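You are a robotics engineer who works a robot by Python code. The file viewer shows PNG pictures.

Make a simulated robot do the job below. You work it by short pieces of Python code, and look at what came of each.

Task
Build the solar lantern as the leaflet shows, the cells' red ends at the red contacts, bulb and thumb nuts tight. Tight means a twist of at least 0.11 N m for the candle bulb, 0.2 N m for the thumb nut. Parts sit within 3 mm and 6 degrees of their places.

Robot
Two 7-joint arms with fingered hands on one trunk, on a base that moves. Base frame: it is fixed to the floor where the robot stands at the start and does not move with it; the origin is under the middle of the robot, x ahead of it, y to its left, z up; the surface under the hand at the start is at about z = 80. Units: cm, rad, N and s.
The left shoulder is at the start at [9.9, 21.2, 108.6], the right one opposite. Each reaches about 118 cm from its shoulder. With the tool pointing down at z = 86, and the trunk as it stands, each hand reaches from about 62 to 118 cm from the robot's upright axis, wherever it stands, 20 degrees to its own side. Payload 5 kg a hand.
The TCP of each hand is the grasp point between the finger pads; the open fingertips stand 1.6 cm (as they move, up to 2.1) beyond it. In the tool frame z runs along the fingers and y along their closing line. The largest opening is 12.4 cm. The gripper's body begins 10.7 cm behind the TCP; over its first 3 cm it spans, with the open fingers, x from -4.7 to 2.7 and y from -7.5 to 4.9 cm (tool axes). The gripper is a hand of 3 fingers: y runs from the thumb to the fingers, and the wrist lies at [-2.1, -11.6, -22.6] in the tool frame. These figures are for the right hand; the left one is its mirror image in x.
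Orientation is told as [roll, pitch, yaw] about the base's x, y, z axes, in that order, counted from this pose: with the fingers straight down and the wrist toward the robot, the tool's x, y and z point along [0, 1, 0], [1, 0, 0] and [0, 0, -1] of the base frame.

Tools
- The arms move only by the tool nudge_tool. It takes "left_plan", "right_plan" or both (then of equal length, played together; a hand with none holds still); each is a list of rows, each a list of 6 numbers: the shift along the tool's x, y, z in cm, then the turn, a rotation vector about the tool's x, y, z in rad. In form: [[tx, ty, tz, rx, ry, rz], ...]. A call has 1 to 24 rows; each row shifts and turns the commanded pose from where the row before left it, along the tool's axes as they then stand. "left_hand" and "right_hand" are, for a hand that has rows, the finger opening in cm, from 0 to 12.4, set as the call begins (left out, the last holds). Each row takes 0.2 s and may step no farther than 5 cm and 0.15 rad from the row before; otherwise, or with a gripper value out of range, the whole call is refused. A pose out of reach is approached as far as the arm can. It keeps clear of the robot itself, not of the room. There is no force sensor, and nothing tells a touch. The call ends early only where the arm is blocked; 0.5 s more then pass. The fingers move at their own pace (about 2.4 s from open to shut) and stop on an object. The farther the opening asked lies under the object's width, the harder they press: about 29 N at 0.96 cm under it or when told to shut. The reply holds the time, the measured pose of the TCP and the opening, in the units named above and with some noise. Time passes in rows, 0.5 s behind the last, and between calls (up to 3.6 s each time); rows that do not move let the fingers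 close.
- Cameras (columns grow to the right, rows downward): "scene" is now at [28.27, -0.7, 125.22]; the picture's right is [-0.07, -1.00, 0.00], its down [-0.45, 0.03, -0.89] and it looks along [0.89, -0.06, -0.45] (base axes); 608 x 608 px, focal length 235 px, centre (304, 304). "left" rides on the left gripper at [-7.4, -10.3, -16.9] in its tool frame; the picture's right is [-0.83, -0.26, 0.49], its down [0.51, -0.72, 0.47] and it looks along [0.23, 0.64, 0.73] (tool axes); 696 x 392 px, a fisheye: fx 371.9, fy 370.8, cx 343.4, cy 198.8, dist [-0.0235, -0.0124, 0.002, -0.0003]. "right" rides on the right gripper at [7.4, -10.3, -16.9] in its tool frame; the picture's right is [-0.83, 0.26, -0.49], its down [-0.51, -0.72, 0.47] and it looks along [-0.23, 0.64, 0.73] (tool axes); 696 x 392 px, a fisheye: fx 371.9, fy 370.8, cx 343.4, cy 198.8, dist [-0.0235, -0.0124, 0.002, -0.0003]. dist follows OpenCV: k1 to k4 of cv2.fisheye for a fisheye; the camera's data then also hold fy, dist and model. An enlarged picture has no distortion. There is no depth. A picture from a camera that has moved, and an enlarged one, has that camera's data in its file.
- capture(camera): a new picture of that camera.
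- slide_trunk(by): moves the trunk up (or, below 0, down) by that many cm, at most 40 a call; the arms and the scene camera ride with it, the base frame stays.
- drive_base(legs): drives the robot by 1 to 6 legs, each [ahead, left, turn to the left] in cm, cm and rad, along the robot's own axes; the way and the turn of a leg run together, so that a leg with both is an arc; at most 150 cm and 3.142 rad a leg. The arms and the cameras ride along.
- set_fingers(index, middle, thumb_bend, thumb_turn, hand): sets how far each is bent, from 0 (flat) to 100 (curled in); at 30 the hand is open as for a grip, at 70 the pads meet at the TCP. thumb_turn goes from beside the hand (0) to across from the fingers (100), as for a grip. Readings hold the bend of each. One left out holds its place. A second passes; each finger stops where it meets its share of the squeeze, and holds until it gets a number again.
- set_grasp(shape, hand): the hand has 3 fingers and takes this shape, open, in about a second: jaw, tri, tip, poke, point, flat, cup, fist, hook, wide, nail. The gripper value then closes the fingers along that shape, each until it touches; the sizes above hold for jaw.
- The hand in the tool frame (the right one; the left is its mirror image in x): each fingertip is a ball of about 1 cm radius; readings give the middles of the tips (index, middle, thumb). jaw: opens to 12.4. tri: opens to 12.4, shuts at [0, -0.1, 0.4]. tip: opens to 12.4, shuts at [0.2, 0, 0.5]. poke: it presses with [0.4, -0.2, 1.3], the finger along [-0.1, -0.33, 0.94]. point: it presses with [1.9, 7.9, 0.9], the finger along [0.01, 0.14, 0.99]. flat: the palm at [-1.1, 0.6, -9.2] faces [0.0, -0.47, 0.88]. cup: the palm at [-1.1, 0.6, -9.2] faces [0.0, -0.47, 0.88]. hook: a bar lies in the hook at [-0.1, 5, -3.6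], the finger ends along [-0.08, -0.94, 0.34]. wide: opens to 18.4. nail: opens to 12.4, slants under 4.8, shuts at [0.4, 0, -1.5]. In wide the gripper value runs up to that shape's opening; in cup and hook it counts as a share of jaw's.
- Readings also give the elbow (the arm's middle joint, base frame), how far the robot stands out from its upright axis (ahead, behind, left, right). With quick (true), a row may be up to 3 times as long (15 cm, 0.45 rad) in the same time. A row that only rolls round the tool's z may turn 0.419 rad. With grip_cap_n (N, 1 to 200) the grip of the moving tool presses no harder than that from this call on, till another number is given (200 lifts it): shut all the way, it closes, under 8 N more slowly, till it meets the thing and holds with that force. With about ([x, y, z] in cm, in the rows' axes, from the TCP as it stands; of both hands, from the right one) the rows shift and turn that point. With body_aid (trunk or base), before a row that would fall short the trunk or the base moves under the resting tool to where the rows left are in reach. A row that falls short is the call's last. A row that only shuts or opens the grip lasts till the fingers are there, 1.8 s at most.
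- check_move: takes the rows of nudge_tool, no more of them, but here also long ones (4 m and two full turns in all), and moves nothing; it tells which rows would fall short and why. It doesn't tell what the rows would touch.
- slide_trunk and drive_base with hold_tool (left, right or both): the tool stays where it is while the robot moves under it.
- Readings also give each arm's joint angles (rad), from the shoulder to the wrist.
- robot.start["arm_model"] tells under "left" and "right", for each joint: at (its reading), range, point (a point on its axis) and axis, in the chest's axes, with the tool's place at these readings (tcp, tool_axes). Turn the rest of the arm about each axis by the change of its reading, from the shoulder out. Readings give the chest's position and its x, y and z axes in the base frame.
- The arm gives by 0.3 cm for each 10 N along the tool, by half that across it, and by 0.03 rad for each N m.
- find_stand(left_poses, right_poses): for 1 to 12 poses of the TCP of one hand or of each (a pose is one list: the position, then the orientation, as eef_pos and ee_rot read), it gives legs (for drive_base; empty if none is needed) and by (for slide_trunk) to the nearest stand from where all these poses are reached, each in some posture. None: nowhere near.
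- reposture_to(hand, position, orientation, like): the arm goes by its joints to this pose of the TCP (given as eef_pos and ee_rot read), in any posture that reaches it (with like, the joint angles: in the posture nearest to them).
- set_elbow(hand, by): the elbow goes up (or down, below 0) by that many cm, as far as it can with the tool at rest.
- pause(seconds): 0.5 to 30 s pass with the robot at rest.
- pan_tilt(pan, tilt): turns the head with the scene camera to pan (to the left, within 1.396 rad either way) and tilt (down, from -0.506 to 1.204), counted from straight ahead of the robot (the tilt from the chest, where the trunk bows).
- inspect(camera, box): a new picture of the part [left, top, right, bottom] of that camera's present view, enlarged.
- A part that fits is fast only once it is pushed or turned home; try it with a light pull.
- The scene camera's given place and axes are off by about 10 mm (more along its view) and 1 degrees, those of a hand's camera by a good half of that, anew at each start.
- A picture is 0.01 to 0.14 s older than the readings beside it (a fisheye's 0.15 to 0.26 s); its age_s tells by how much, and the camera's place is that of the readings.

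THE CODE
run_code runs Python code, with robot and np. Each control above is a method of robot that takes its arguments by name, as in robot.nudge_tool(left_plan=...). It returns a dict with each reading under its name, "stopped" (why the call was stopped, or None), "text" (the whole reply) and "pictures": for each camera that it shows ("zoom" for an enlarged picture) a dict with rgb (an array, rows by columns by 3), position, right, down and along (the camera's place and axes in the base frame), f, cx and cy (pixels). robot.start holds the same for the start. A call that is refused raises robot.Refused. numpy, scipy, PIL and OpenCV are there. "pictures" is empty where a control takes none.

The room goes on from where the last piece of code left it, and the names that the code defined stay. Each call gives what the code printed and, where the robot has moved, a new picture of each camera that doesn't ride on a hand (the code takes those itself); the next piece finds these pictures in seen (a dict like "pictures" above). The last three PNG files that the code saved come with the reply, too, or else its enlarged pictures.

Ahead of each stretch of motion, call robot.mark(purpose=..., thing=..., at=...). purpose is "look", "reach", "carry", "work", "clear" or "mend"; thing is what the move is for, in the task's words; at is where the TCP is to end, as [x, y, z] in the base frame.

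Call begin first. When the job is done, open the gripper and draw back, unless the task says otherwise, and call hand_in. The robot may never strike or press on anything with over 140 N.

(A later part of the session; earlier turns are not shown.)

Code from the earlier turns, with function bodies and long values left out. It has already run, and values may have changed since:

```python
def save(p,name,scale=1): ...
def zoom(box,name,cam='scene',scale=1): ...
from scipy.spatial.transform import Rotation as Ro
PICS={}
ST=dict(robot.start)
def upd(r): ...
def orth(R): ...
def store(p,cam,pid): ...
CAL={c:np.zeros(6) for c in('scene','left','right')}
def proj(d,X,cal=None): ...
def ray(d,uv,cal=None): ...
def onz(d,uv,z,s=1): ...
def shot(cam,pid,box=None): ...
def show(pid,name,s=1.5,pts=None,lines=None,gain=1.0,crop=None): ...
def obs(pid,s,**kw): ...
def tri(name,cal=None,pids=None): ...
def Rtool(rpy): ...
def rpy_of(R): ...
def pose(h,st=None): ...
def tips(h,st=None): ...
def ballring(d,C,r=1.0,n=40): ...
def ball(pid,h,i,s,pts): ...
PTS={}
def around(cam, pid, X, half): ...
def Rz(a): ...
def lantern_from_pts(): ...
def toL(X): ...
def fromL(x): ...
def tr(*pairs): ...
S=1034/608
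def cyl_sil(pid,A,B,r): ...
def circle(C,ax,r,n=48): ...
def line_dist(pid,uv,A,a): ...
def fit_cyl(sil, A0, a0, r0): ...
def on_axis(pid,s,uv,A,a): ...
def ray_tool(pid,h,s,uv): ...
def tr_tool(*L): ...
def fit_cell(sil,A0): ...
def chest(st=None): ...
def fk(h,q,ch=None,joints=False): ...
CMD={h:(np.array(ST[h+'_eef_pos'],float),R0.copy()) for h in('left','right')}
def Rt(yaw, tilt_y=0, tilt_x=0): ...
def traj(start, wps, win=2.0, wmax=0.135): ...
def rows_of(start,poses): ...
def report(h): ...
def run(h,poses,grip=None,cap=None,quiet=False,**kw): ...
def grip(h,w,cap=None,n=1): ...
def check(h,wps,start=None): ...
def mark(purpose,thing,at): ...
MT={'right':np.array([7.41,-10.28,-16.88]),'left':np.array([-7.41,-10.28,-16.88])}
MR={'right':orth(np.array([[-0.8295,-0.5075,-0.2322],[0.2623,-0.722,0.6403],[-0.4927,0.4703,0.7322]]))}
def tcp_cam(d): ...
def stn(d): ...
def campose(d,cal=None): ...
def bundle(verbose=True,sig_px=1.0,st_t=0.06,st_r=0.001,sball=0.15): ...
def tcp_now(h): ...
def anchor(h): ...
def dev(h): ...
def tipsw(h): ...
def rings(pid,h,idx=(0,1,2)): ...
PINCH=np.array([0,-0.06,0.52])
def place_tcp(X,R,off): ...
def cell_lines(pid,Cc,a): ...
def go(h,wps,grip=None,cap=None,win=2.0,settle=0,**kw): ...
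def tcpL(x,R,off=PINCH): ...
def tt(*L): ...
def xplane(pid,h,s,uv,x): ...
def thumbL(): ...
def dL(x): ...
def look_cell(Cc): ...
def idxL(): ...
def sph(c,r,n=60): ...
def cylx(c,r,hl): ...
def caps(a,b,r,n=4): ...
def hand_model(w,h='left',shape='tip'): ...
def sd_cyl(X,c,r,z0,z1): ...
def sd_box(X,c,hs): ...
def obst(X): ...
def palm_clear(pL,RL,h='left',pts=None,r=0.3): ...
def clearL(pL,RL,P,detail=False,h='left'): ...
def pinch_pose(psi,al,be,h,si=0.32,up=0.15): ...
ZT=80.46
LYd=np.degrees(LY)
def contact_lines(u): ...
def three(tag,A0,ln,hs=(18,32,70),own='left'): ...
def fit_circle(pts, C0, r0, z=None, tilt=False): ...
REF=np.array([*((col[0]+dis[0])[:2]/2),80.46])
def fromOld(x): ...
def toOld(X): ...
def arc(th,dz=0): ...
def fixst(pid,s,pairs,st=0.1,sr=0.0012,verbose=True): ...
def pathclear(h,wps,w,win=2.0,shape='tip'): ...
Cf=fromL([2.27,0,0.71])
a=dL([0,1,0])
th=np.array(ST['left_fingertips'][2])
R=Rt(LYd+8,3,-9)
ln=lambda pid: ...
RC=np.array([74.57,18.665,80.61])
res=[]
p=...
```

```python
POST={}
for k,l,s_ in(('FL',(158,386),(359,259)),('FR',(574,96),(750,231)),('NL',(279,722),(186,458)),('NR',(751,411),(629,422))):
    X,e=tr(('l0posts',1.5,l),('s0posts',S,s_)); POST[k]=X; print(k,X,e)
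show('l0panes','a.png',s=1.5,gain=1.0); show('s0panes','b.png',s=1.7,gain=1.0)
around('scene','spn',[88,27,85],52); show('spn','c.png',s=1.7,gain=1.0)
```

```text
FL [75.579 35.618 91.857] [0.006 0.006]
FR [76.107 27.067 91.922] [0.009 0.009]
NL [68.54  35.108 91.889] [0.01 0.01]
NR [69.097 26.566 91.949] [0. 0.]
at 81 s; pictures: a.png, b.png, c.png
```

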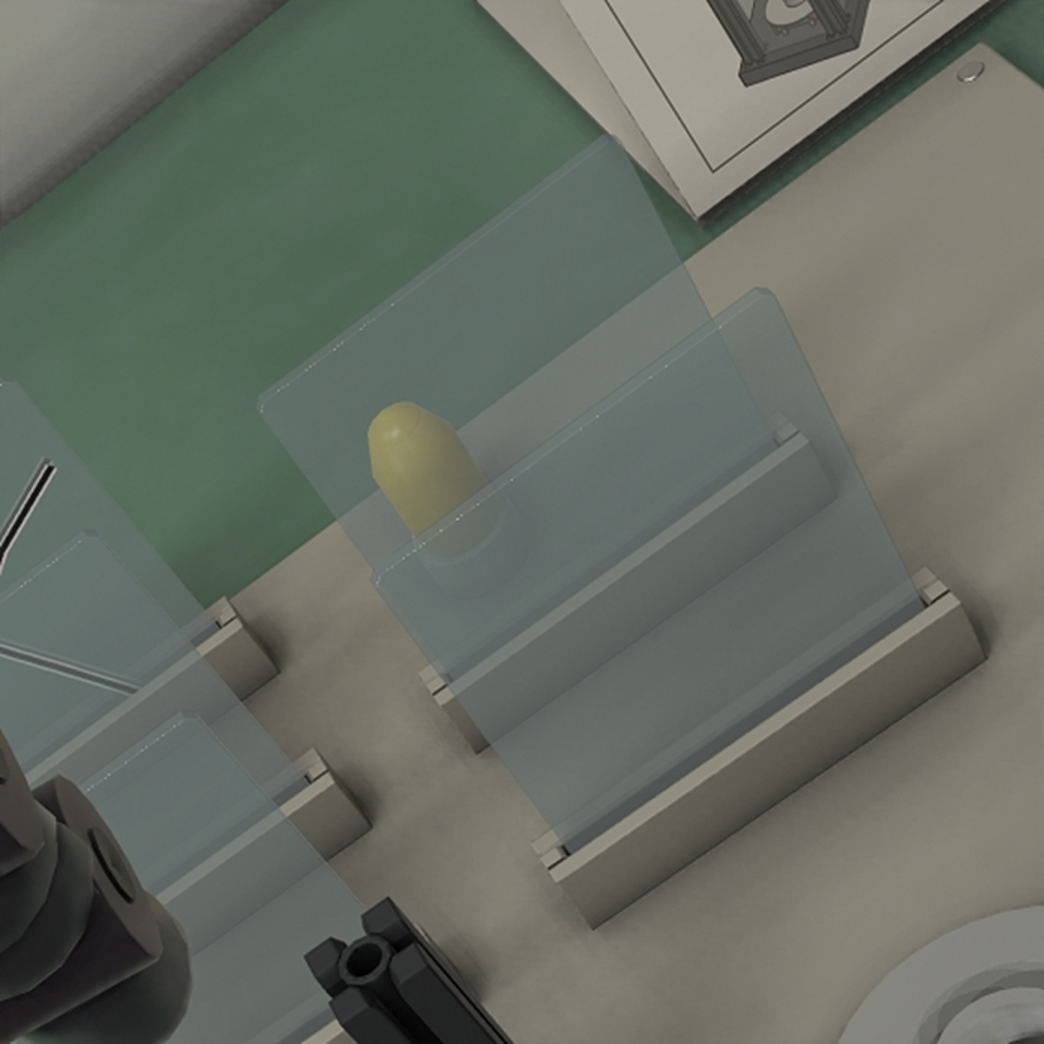

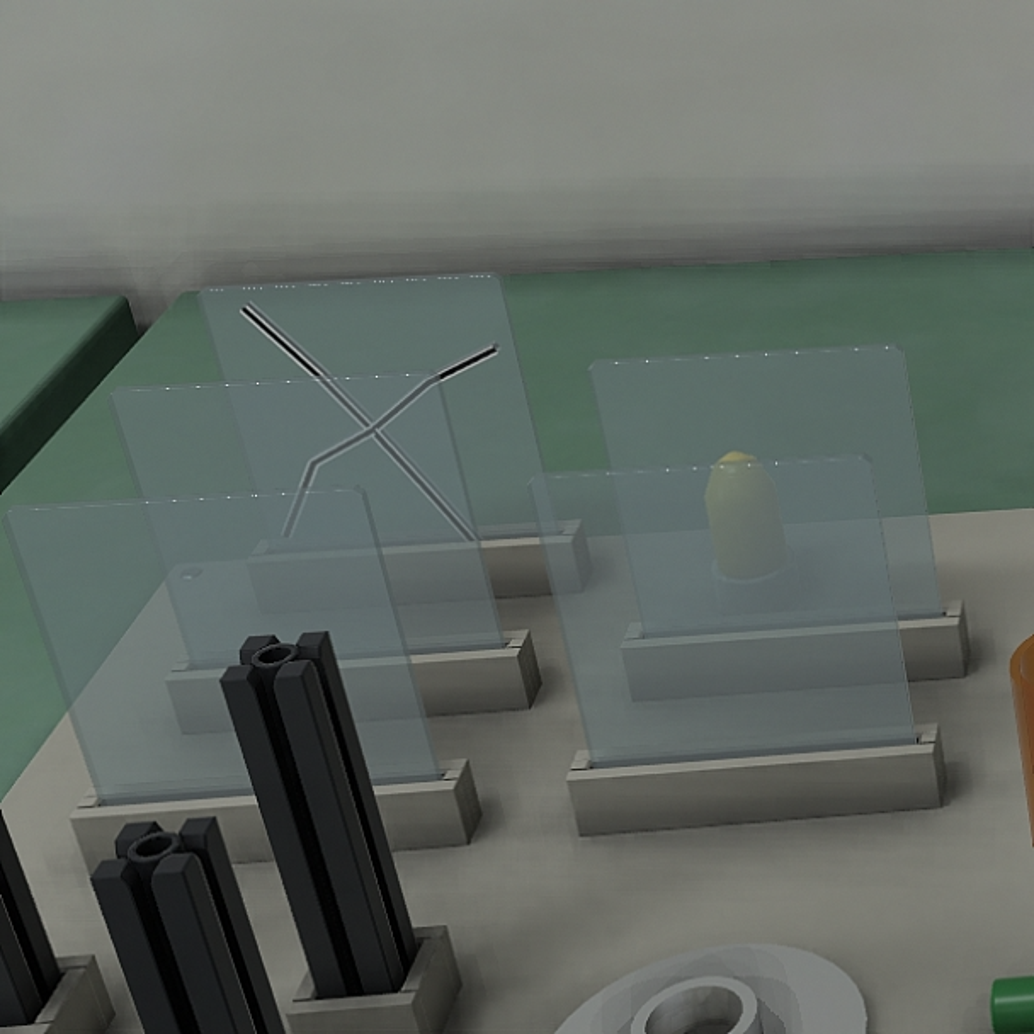

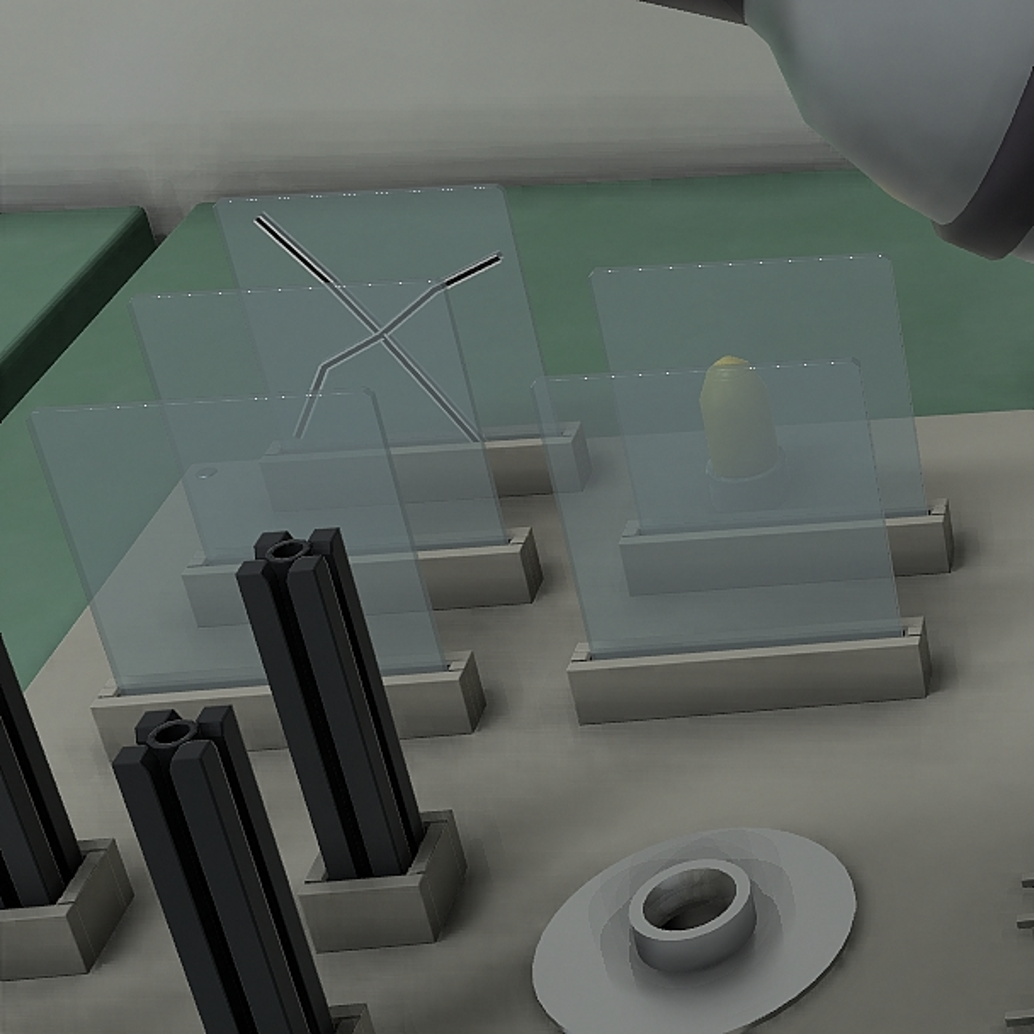

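```python
def T2(l,s_): 
    X,e=tr(('l0panes',1.5,l),('s0panes',S,s_)); return X,e
for k,l,s_ in(('R1 topL',(372,578),(528,478)),('R1 topR',(766,285),(869,453)),('R2 topL',(256,405),(588,362)),('R2 topR',(617,130),(902,345)),
              ('L1 topR',(188,709),(365,485)),('L2 topR',(92,529),(438,372)),
              ('R1 hold botL',(595,929),(579,836)),('R1 hold botR',(988,658),(941,807)),('R1 hold topL',(556,882),(568,783)),('R1 hold topR',(962,602),(936,753)),
              ('R2 hold botL',(479,753),(631,702)),('R2 hold botR',(836,497),(967,677)),('L2 hold botR',(371,826),(531,708)),('L3 hold botR',(280,672),(581,594)),
              ('bulb top',(397,412),(736,455)),('bulb base rim',(466,533),(750,563))):
    X,e=T2(l,s_); print(k,X,e)
for k,uv in(('L1 botR',(469,843)),('L2 botL',(182,734)),('L2 botR',(531,708)),('L3 botR',(581,594)),('R1 botL',(579,836)),('R1 botR',(941,807)),('R2 botR',(967,677))):
    print(k,onz('s0panes',uv,ZT,S))
show('l0bulb','a.png',s=1.5,gain=1.0); show('s0bulb','b.png',s=1.7,gain=1.0); show('r0bulb','c.png',s=1.5,gain=1.0)
```

```text
R1 topL [84.352 23.991 91.794] [0.025 0.025]
R1 topR [84.985 15.206 91.877] [0.006 0.006]
R2 topL [90.814 24.441 91.86 ] [0.002 0.002]
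R2 topR [91.389 15.595 91.88 ] [0.023 0.023]
L1 topR [84.39  28.287 91.65 ] [0.029 0.029]
L2 topR [90.826 28.72  91.65 ] [0.001 0.001]
R1 hold botL [83.561 24.516 80.486] [0.022 0.022]
R1 hold botR [84.323 14.54  80.446] [0.015 0.015]
R1 hold topL [83.91  24.624 82.098] [0.03 0.03]
R1 hold topR [84.502 14.507 82.22 ] [0.001 0.001]
R2 hold botL [90.023 24.968 80.501] [0.042 0.042]
R2 hold botR [91.042 15.011 80.269] [0.009 0.009]
L2 hold botR [90.171 28.079 80.271] [0.013 0.013]
L3 hold botR [96.507 28.524 80.337] [0.055 0.055]
bulb top [95.453 22.36  86.006] [0.01 0.01]
bulb base rim [95.271 22.547 81.991] [0.071 0.071]
L1 botR [83.436 27.535 80.46 ]
L2 botL [89.152 37.97  80.46 ]
L2 botR [89.884 27.957 80.46 ]
L3 botR [96.232 28.449 80.46 ]
R1 botL [83.567 24.538 80.46 ]
R1 botR [84.284 14.54  80.46 ]
R2 botR [90.754 14.943 80.46 ]
at 81 s; pictures: a.png, b.png, c.png
```

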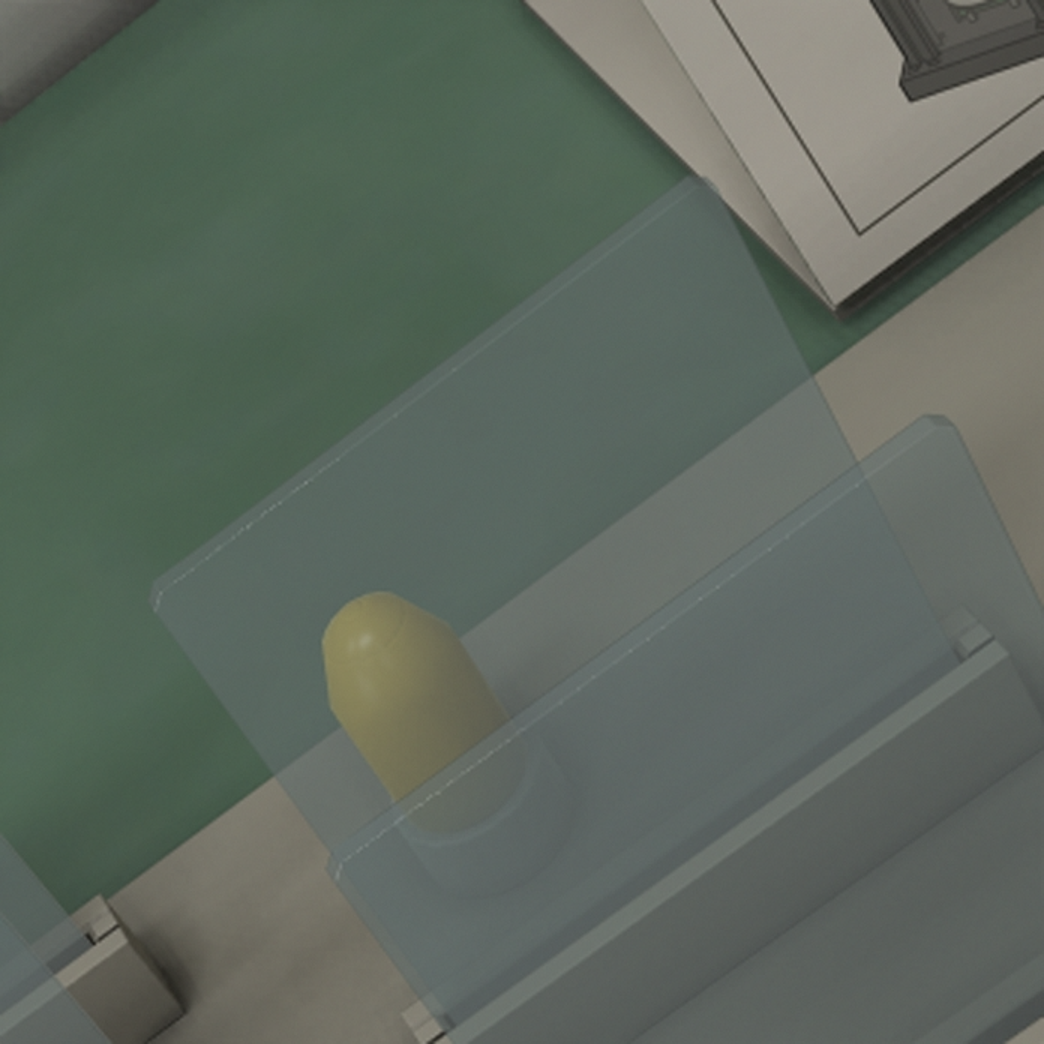

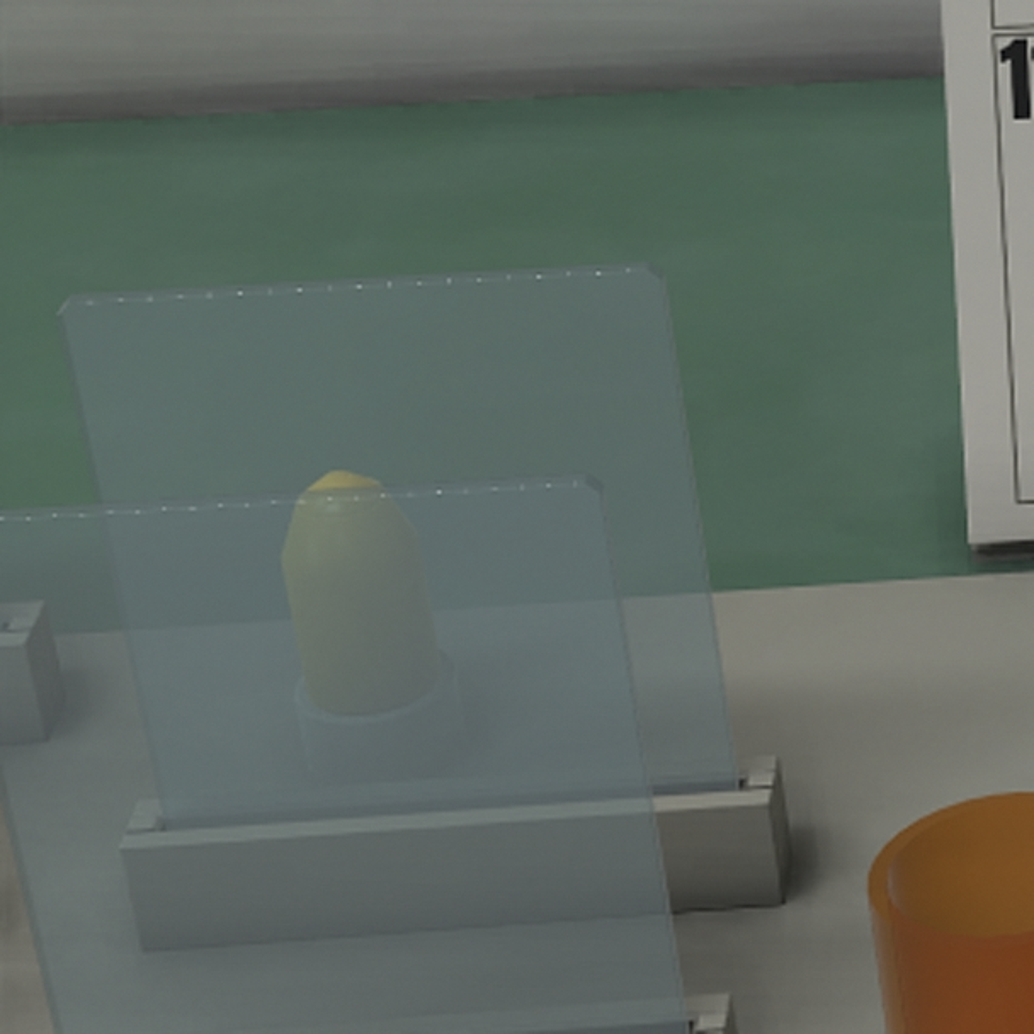

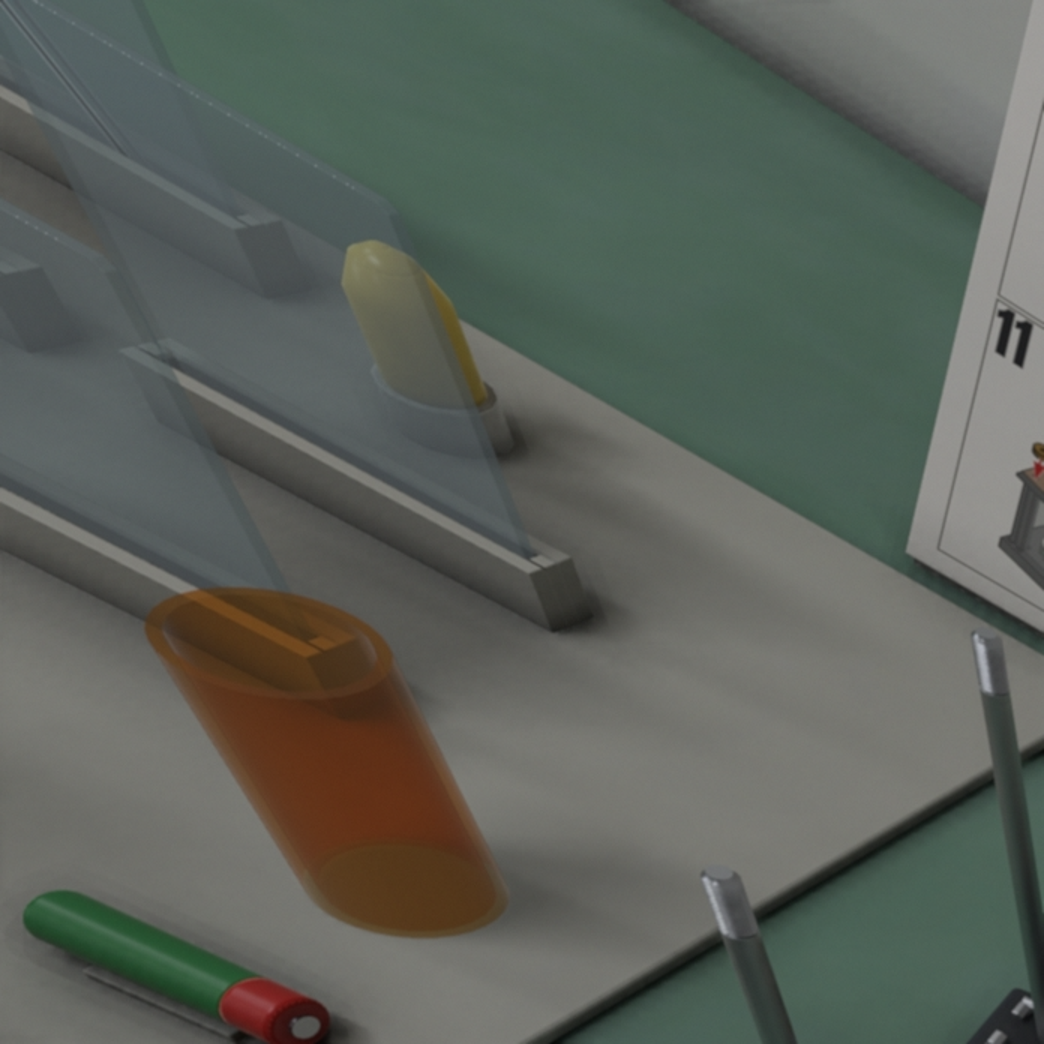

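```python
around('scene','ssl',[87.7,8.7,84],22); show('ssl','a.png',s=1.7,gain=1.0)
around('right','rsl',[87.7,8.7,84],40); show('rsl','b.png',s=1.5,gain=1.0)
show('r9','c.png',s=1.5)
```

```text
at 81 s; pictures: a.png, b.png, c.png
```

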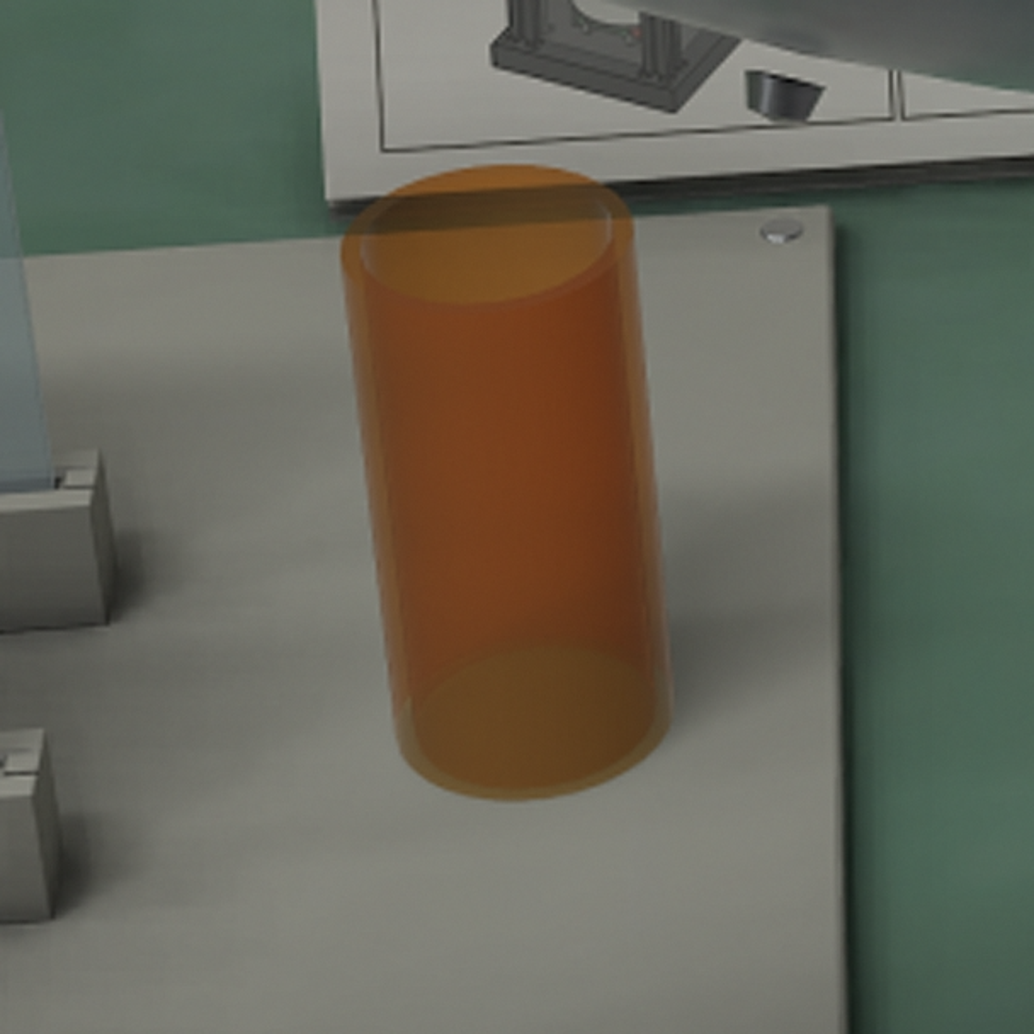

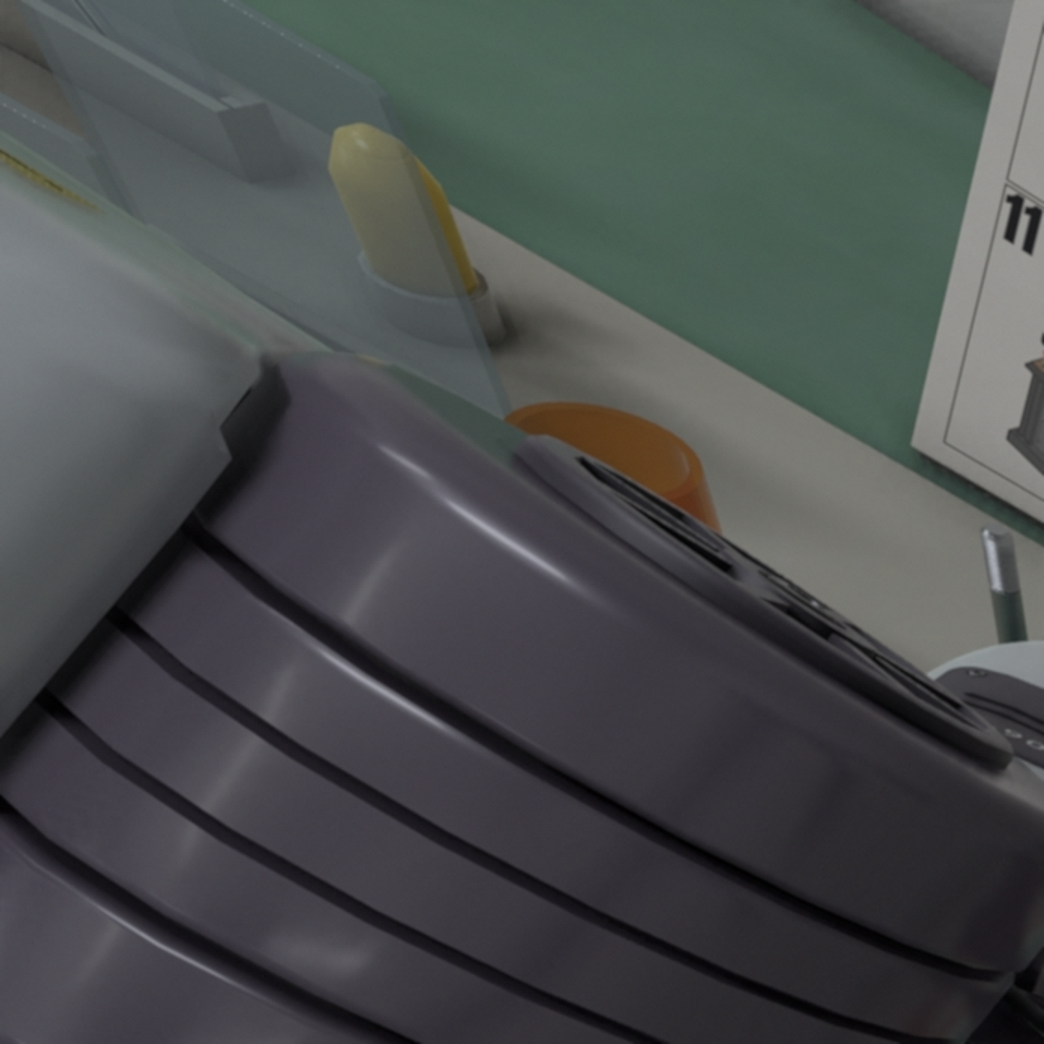

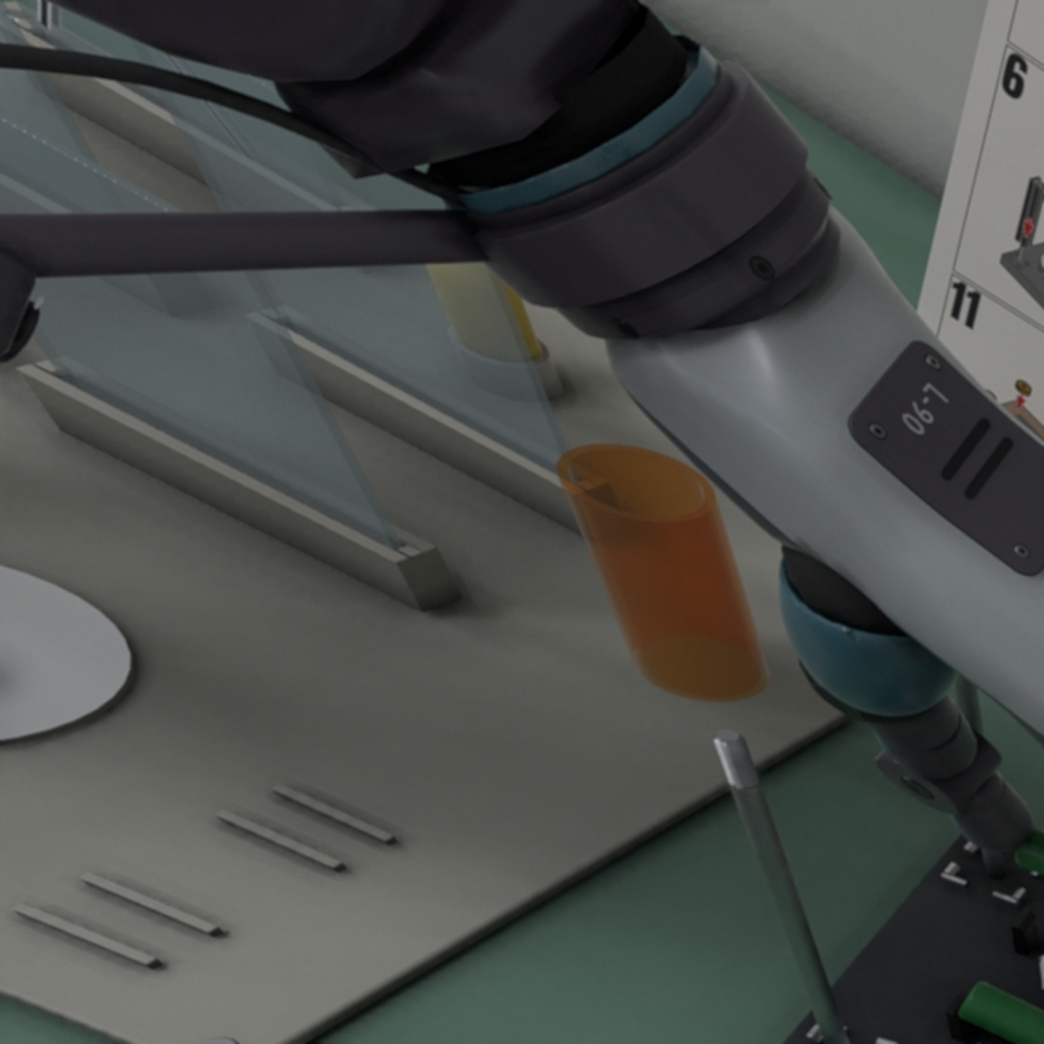

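```python
C,r,n,e=fit_circle([('ssl',S,[(400,748),(440,785),(515,801),(600,786),(655,750),(672,715)])],[87.7,8.7,ZT],1.7,z=ZT); print('bottom',C,r,e)
SLV=C.copy()
C2,r2,n,e=fit_circle([('ssl',S,[(342,255),(370,205),(440,174),(515,164),(590,178),(633,222)]),('r9',1.5,[(557,468),(575,449),(620,445),(680,460),(714,495),(690,519),(640,519),(590,503)])],[87.7,8.7,87.4],1.7); print('top',C2,r2,e)
C3,r3,n,e=fit_circle([('ssl',S,[(362,250),(380,284),(440,304),(520,299),(590,266),(611,228)])],C2,1.5,z=C2[2]); print('top inner',C3,r3,e)
TY=np.radians(3.9)
W={}   # world obstacles
def Wbox(name,c,hs,yaw=0): W[name]=('box',np.array(c,float),np.array(hs,float),yaw)
def Wcyl(name,c,r,z0,z1): W[name]=('cyl',np.array(c[:2],float),r,z0,z1)
PANE={'R1':np.array([84.67,19.6,91.86]),'R2':np.array([91.12,20.03,91.86]),'L1':np.array([83.8,32.6,91.86]),'L2':np.array([90.25,33.05,91.86]),'L3':np.array([96.7,33.5,91.86])}
for k,c in PANE.items(): Wbox('pane'+k,[c[0],c[1],86.2],[0.2,4.45,5.7],TY); Wbox('hold'+k,[c[0],c[1],81.3],[0.75,5,0.9],TY)
for k,c in POST.items(): Wbox('post'+k,[c[0],c[1],86.25],[1.1,1.1,5.8],TY); Wbox('phold'+k,[c[0],c[1],81.3],[1.6,1.6,0.9],TY)
for k in('NL','NR','FL','FR'): Wcyl('rod'+k,PTS['t'+k],0.3,82,96.3)
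Wcyl('socket',PTS['stud'],1.1,82,84.97); Wcyl('stud',PTS['stud'],0.4,82,86.25)
Wcyl('sleeve',SLV,1.75,ZT,C2[2]); Wcyl('bulb',[95.4,22.4],1.3,ZT,86.1)
Wbox('leaflet',[104,-7.5,95],[2,21,15],TY)
def sdW(X,skip=()):
    out={}
    for k,o in W.items():
        if any(k.startswith(s) for s in skip): continue
        out[k]=(sd_box((X-o[1])@Rz(o[3]),np.zeros(3),o[2]) if o[0]=='box' else sd_cyl(X,o[1],o[2],o[3],o[4]))
    return out
def dense_palm(h):
    g=[]
    B=[((-2.7,3.7),(-0.6,4.9),-9.1),((-2.7,4.7),(-0.6,4.9),-10.7),((-2.7,4.7),(-4.5,-0.6),-11.2),((-2.7,4.7),(-6.5,-4.5),-11.6),((-2.7,4.7),(-12,-6.5),-12.8)]
    for (x0,x1),(y0,y1),z in B:
        xs=np.linspace(x0,x1,int((x1-x0)/0.35)+2); ys=np.linspace(y0,y1,int((y1-y0)/0.35)+2)
        g+=[[x,y,z] for x in xs for y in ys]
        for d in(0.7,1.4,2.1,2.8,3.5): g+=[[x,y,z-d] for x in xs for y in(y0,y1)]+[[x,y,z-d] for x in(x0,x1) for y in ys]
    return np.array(g)
def hm(w,h='left',shape='tip'):
    P=hand_model(w,'left',shape); P['palm']=dense_palm(h)
    P['cam']=np.vstack([sph([-7.6,-11.0,-18],2.8,100),caps([-7.4,-11,-19],[0,-9,-19],1.2)]); P['wrist']=sph([2.1,-11.6,-22.6],6,150)
    return {k:v*[-1,1,1] for k,v in P.items()} if h=='right' else P
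def clearW(p,R,P,skip=()):
    best={}
    for k,v in P.items():
        o=sdW(p+v@R.T,skip); kk=min(o,key=lambda n:o[n].min()); best[k]=(round(float(o[kk].min()),2),kk)
    return best
def pathW(h,wps,P,win=2.0,skip=(),start=None,every=1):
    ps=traj(start or CMD[h],wps,win)
    for p,R in ps[::every]:
        d=clearW(p,R,P,skip); ks=sorted(d,key=lambda k:d[k][0])[:2]; print(np.round(p,1),[(k,)+d[k] for k in ks])
    return ps
Rr=Rt(LYd-22,5,0)
pg=place_tcp([74.57,18.665,80.61+1.12],Rr,PINCH); print(pg)
print(clearW(pg,Rr,hm(4.4)))
p0=CMD['left'][0]
wps=[(p0+[0,0,4],None,2.5),(fromL([0,0.3,12]),Rt(LYd,4,-2),4),(fromL([-0.8,1.5,17.5]),None,4),([78,6,99.5],Rr,4.8),(pg+[0,-1.5,13],None,4.5),(pg+[0,0,7],None,3)]
ps=pathW('left',wps,hm(2.5)); check('left',wps)
```

```text
bottom [88.265  8.861 80.46 ] 1.82007196490813 0.01338562103283911
top [88.294  8.881 88.045] 1.819541369256385 0.02891096593791
top inner [88.135  8.858 88.045] 1.5692334932740433 0.004651862974847932
[74.623 18.612 82.248]
{'itip': (5.39, 'holdR1'), 'idist': (4.76, 'holdR1'), 'iprox': (4.6, 'paneR1'), 'ttip': (4.93, 'pholdNR'), 'tdist': (4.34, 'postNR'), 'tbase': (5.07, 'postNR'), 'mid': (4.81, 'paneR1'), 'palm': (3.17, 'postNR'), 'cam': (10.72, 'postNR'), 'wrist': (8.73, 'postNR')}
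[ 82.  -10.3  84.9] [('ttip', 0.01, 'socket'), ('tdist', 0.14, 'socket')]
[ 82.  -10.3  86.8] [('ttip', 0.43, 'socket'), ('tdist', 0.48, 'socket')]
[ 82.  -10.3  89.8] [('tbase', 1.89, 'rodNR'), ('mid', 1.98, 'rodFL')]
[ 81.8 -10.1  93.4] [('mid', 2.23, 'rodFL'), ('tdist', 2.88, 'rodNL')]
[81.3 -9.5 97.1] [('tdist', 2.73, 'rodNL'), ('ttip', 3.07, 'rodNL')]
[80.5 -7.2 99.1] [('ttip', 2.09, 'rodNL'), ('tdist', 2.26, 'rodNL')]
[79.7 -3.  99.5] [('ttip', 3.52, 'rodNL'), ('tdist', 3.62, 'rodNL')]
[78.8  1.5 99.5] [('idist', 6.33, 'rodFL'), ('itip', 6.6, 'rodFL')]
[77.9  5.9 99.1] [('idist', 9.72, 'rodFL'), ('iprox', 10.19, 'rodFL')]
[76.8  9.9 98. ] [('itip', 8.97, 'paneR1'), ('idist', 9.04, 'paneR1')]
[75.6 13.8 96.5] [('itip', 7.39, 'paneR1'), ('idist', 7.49, 'paneR1')]
[74.8 16.6 94.6] [('idist', 6.94, 'paneR1'), ('itip', 7.08, 'paneR1')]
[74.6 17.9 92. ] [('tdist', 5.76, 'postNR'), ('idist', 6.11, 'paneR1')]
[74.6 18.4 89.9] [('tdist', 5.04, 'postNR'), ('mid', 5.38, 'paneR1')]
[74.6 18.6 89.2] [('tdist', 4.87, 'postNR'), ('mid', 5.12, 'postFR')]
15 every row is in reach
left fingertips at the last pose, as now bent (base frame): [[76.9, 18.1, 88.8], [74.2, 19.4, 95.1], [72.2, 19.0, 88.9]]
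at 81 s; pictures: scene
```

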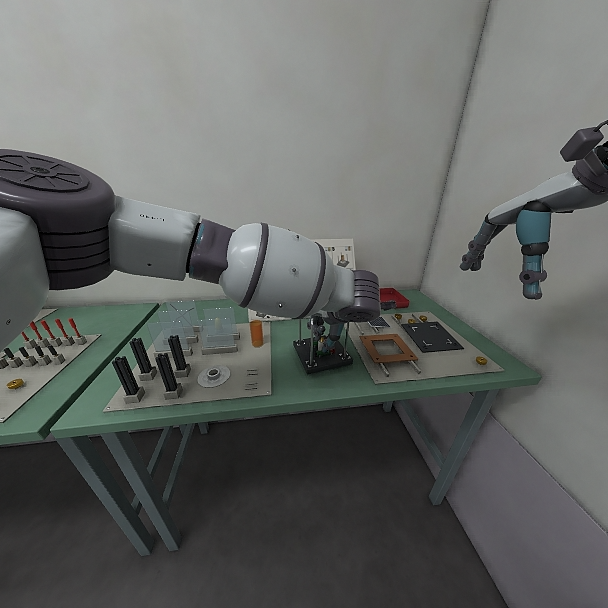

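```python
mark('reach','reflector',pg)
go('left',wps,settle=1)
dev('left')
ln=lambda pid:[circle(RC,[0,0,1],4.0),circle(RC+[0,0,1.11],[0,0,1],1.5),circle(RC+[0,0,1.11],[0,0,1],1.16)]
around('left','lq1',RC+[0,0,2],110); show('lq1','a.png',lines=ln('lq1')+rings('lq1','left',(0,2)),gain=1.2)
around('scene','sq1',fromL([0,0,1]),18); show('sq1','b.png',s=1.7,gain=1.4,lines=cell_lines('sq1',Cf,a)+cell_lines('sq1',fromL([-2.23,0,0.72]),a))
around('right','rq1',fromL([0,0,1]),26); show('rq1','c.png',s=1.5,gain=1.4)
print(ST['left_elbow'],ST['chest position'])
```

```text
left t 84.3 pos [74.66 18.48 89.33] err [ 0.037 -0.132  0.082] rot err(deg) [ 0.117 -0.305 -0.053] w 2.44 stopped None
  dev left [74.713 18.454 89.352] off [ 0.09  -0.158  0.104] [ 0.031 -0.34   0.03 ]
[39.93, 57.17, 119.01] [8.36, -0.05, 109.76]
at 84 s; pictures: scene, a.png, b.png, c.png
```

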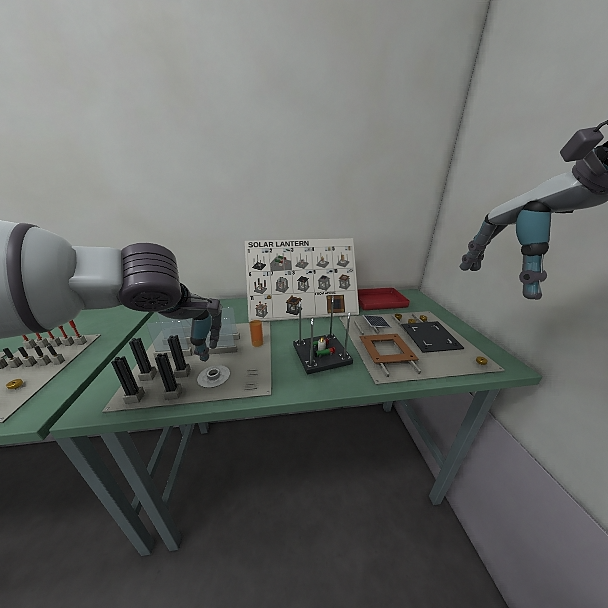

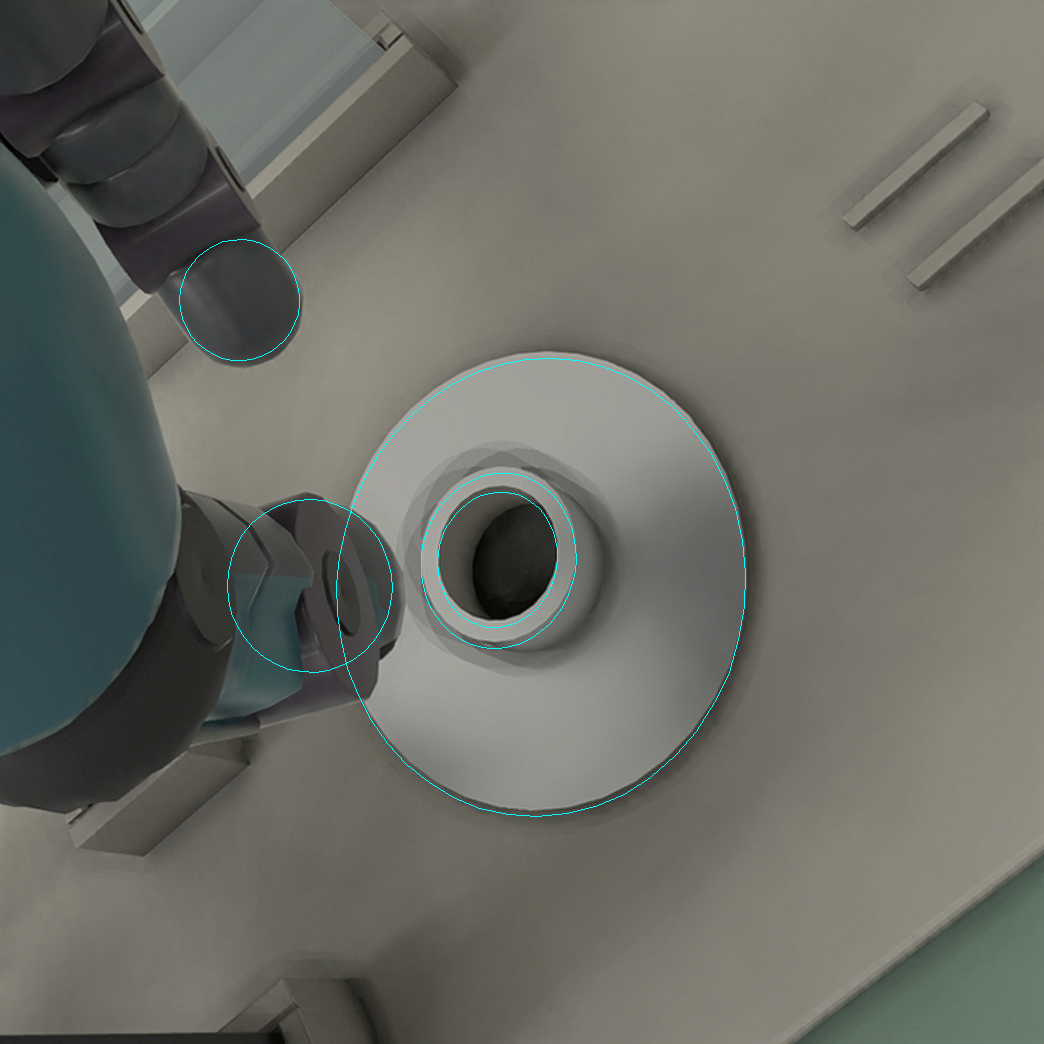

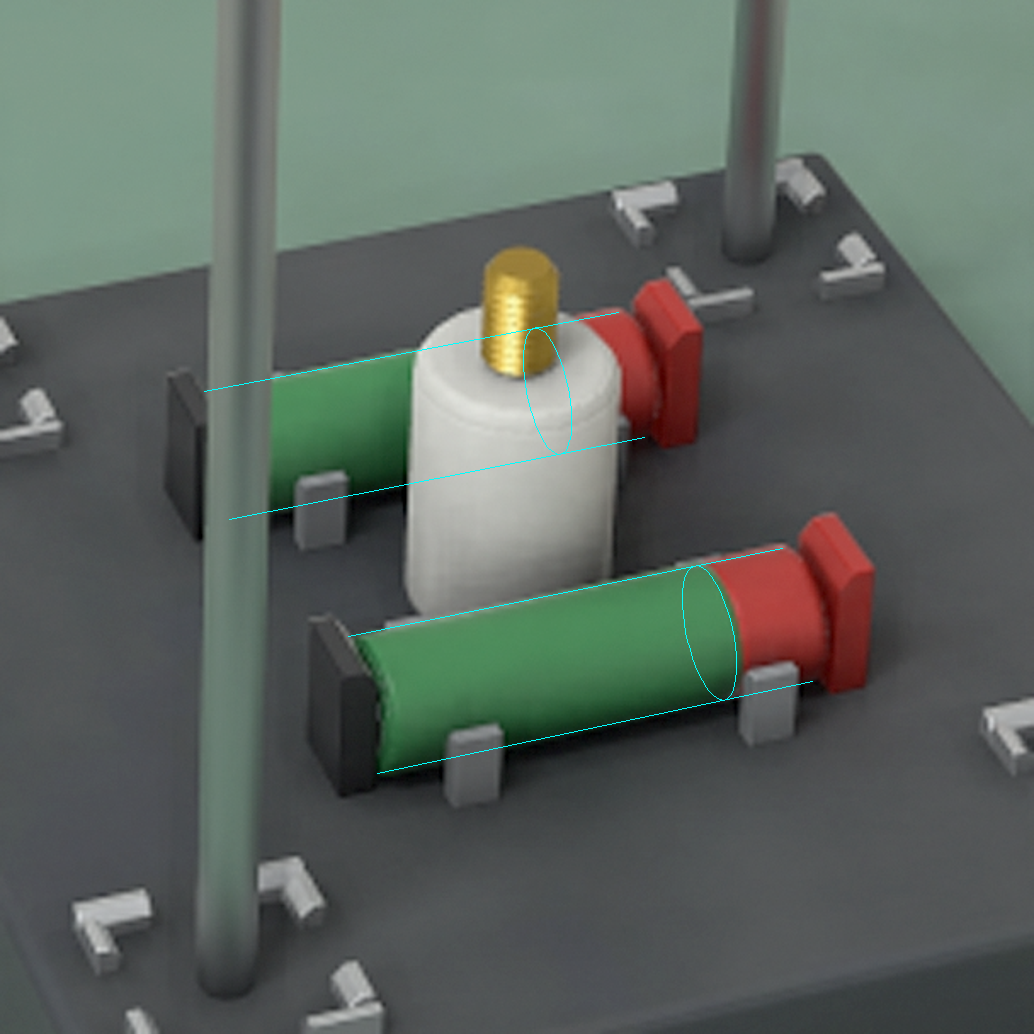

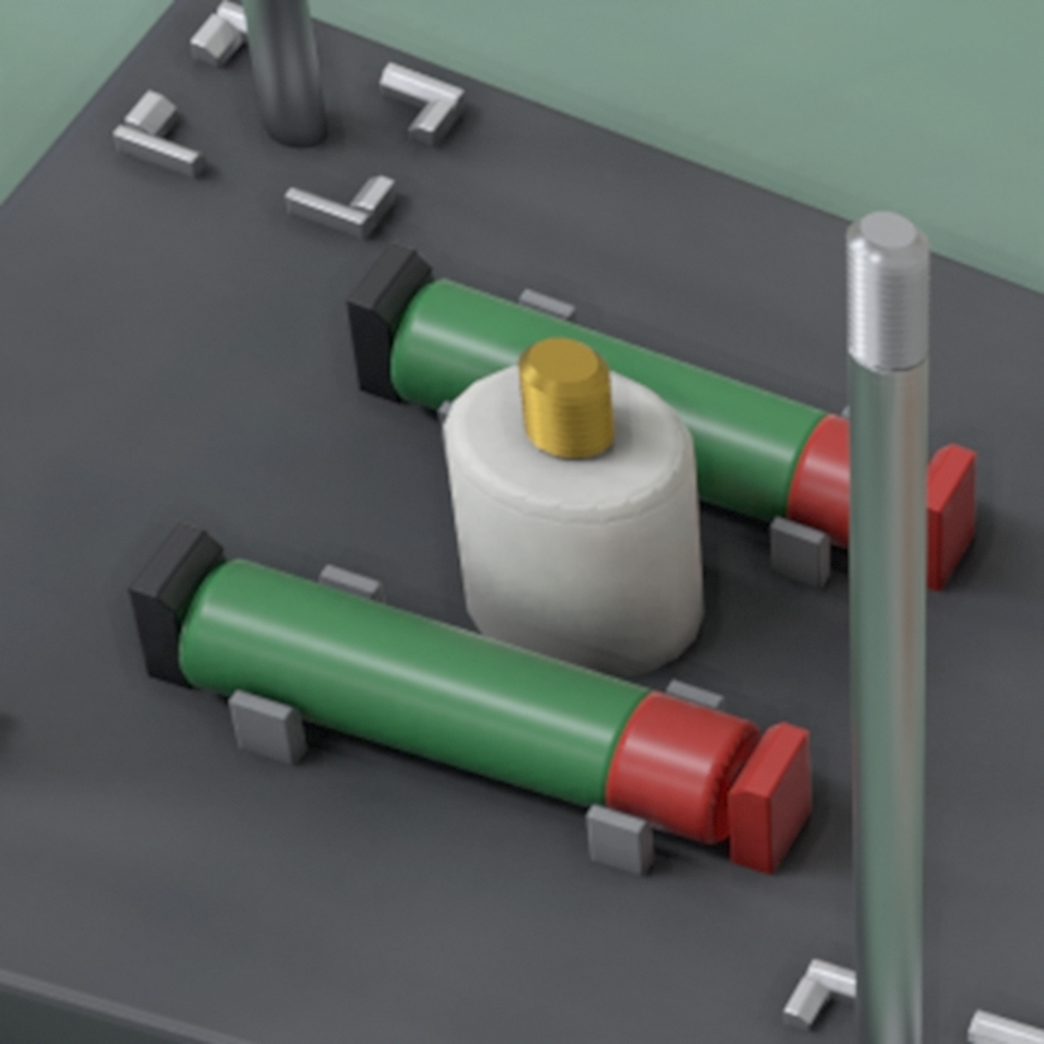

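```python
def tcp_true(pid):
    d=PICS[pid]; h=d['cam']; o=CAL.get(stn(d),np.zeros(6)); R=Ro.from_rotvec(o[3:]).as_matrix()@d['R']@MR[h].T
    return d['pos']+o[:3]-R@MT[h],R
def rep_true(pid):
    h=PICS[pid]['cam']; p,R=tcp_true(pid); e=p-CMD[h][0]; print('  true tcp',p,'off',e,np.degrees(Ro.from_matrix(R@CMD[h][1].T).as_rotvec())); return e
u0=proj('lq1',RC+[0,0,1.11])*1.5; print(u0)
fixst('lq1',1.5,[(RC+[0,0,1.11],u0+[0,-6.5]),(RC,proj('lq1',RC)*1.5+[0,-6.5])])
rep_true('lq1')
```

```text
[496.641 558.984]
  fix lq1 [-0.076  0.057 -0.018] [0.011 0.017 0.01 ] res [ 0.   0.1 -0.   0.3]
  true tcp [74.631 18.516 89.332] off [ 0.008 -0.096  0.084] [ 0.042 -0.323  0.039]
at 84 s; pictures: none, as the robot has not moved
```

```python
pg2=pg+[0,0.07,-0.06]
mark('reach','reflector',pg2)
go('left',[(pg2+[0,0,1.5],None,2.0),(pg2,None,0.6)],grip=4.4,cap=20,settle=1)
dev('left')
ln=lambda pid:[circle(RC,[0,0,1],4.0),circle(RC+[0,0,1.11],[0,0,1],1.5)]+rings(pid,'left',(0,2))
three('q2',RC+[0,0,1.5],ln,hs=(20,30,100))
print(tipsw('left'))
```

```text
left t 86.5 pos [74.57 18.67 82.3 ] err [-0.053 -0.012  0.112] rot err(deg) [ 0.019 -0.176 -0.053] w 4.59 stopped None
  dev left [74.685 18.489 82.31 ] off [ 0.061 -0.193  0.122] [-0.076 -0.298  0.003]
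[[77.871 18.001 81.84 ]
 [74.278 19.374 88.09 ]
 [71.474 18.915 82.021]]
at 87 s; pictures: scene, a.png, b.png, c.png
```

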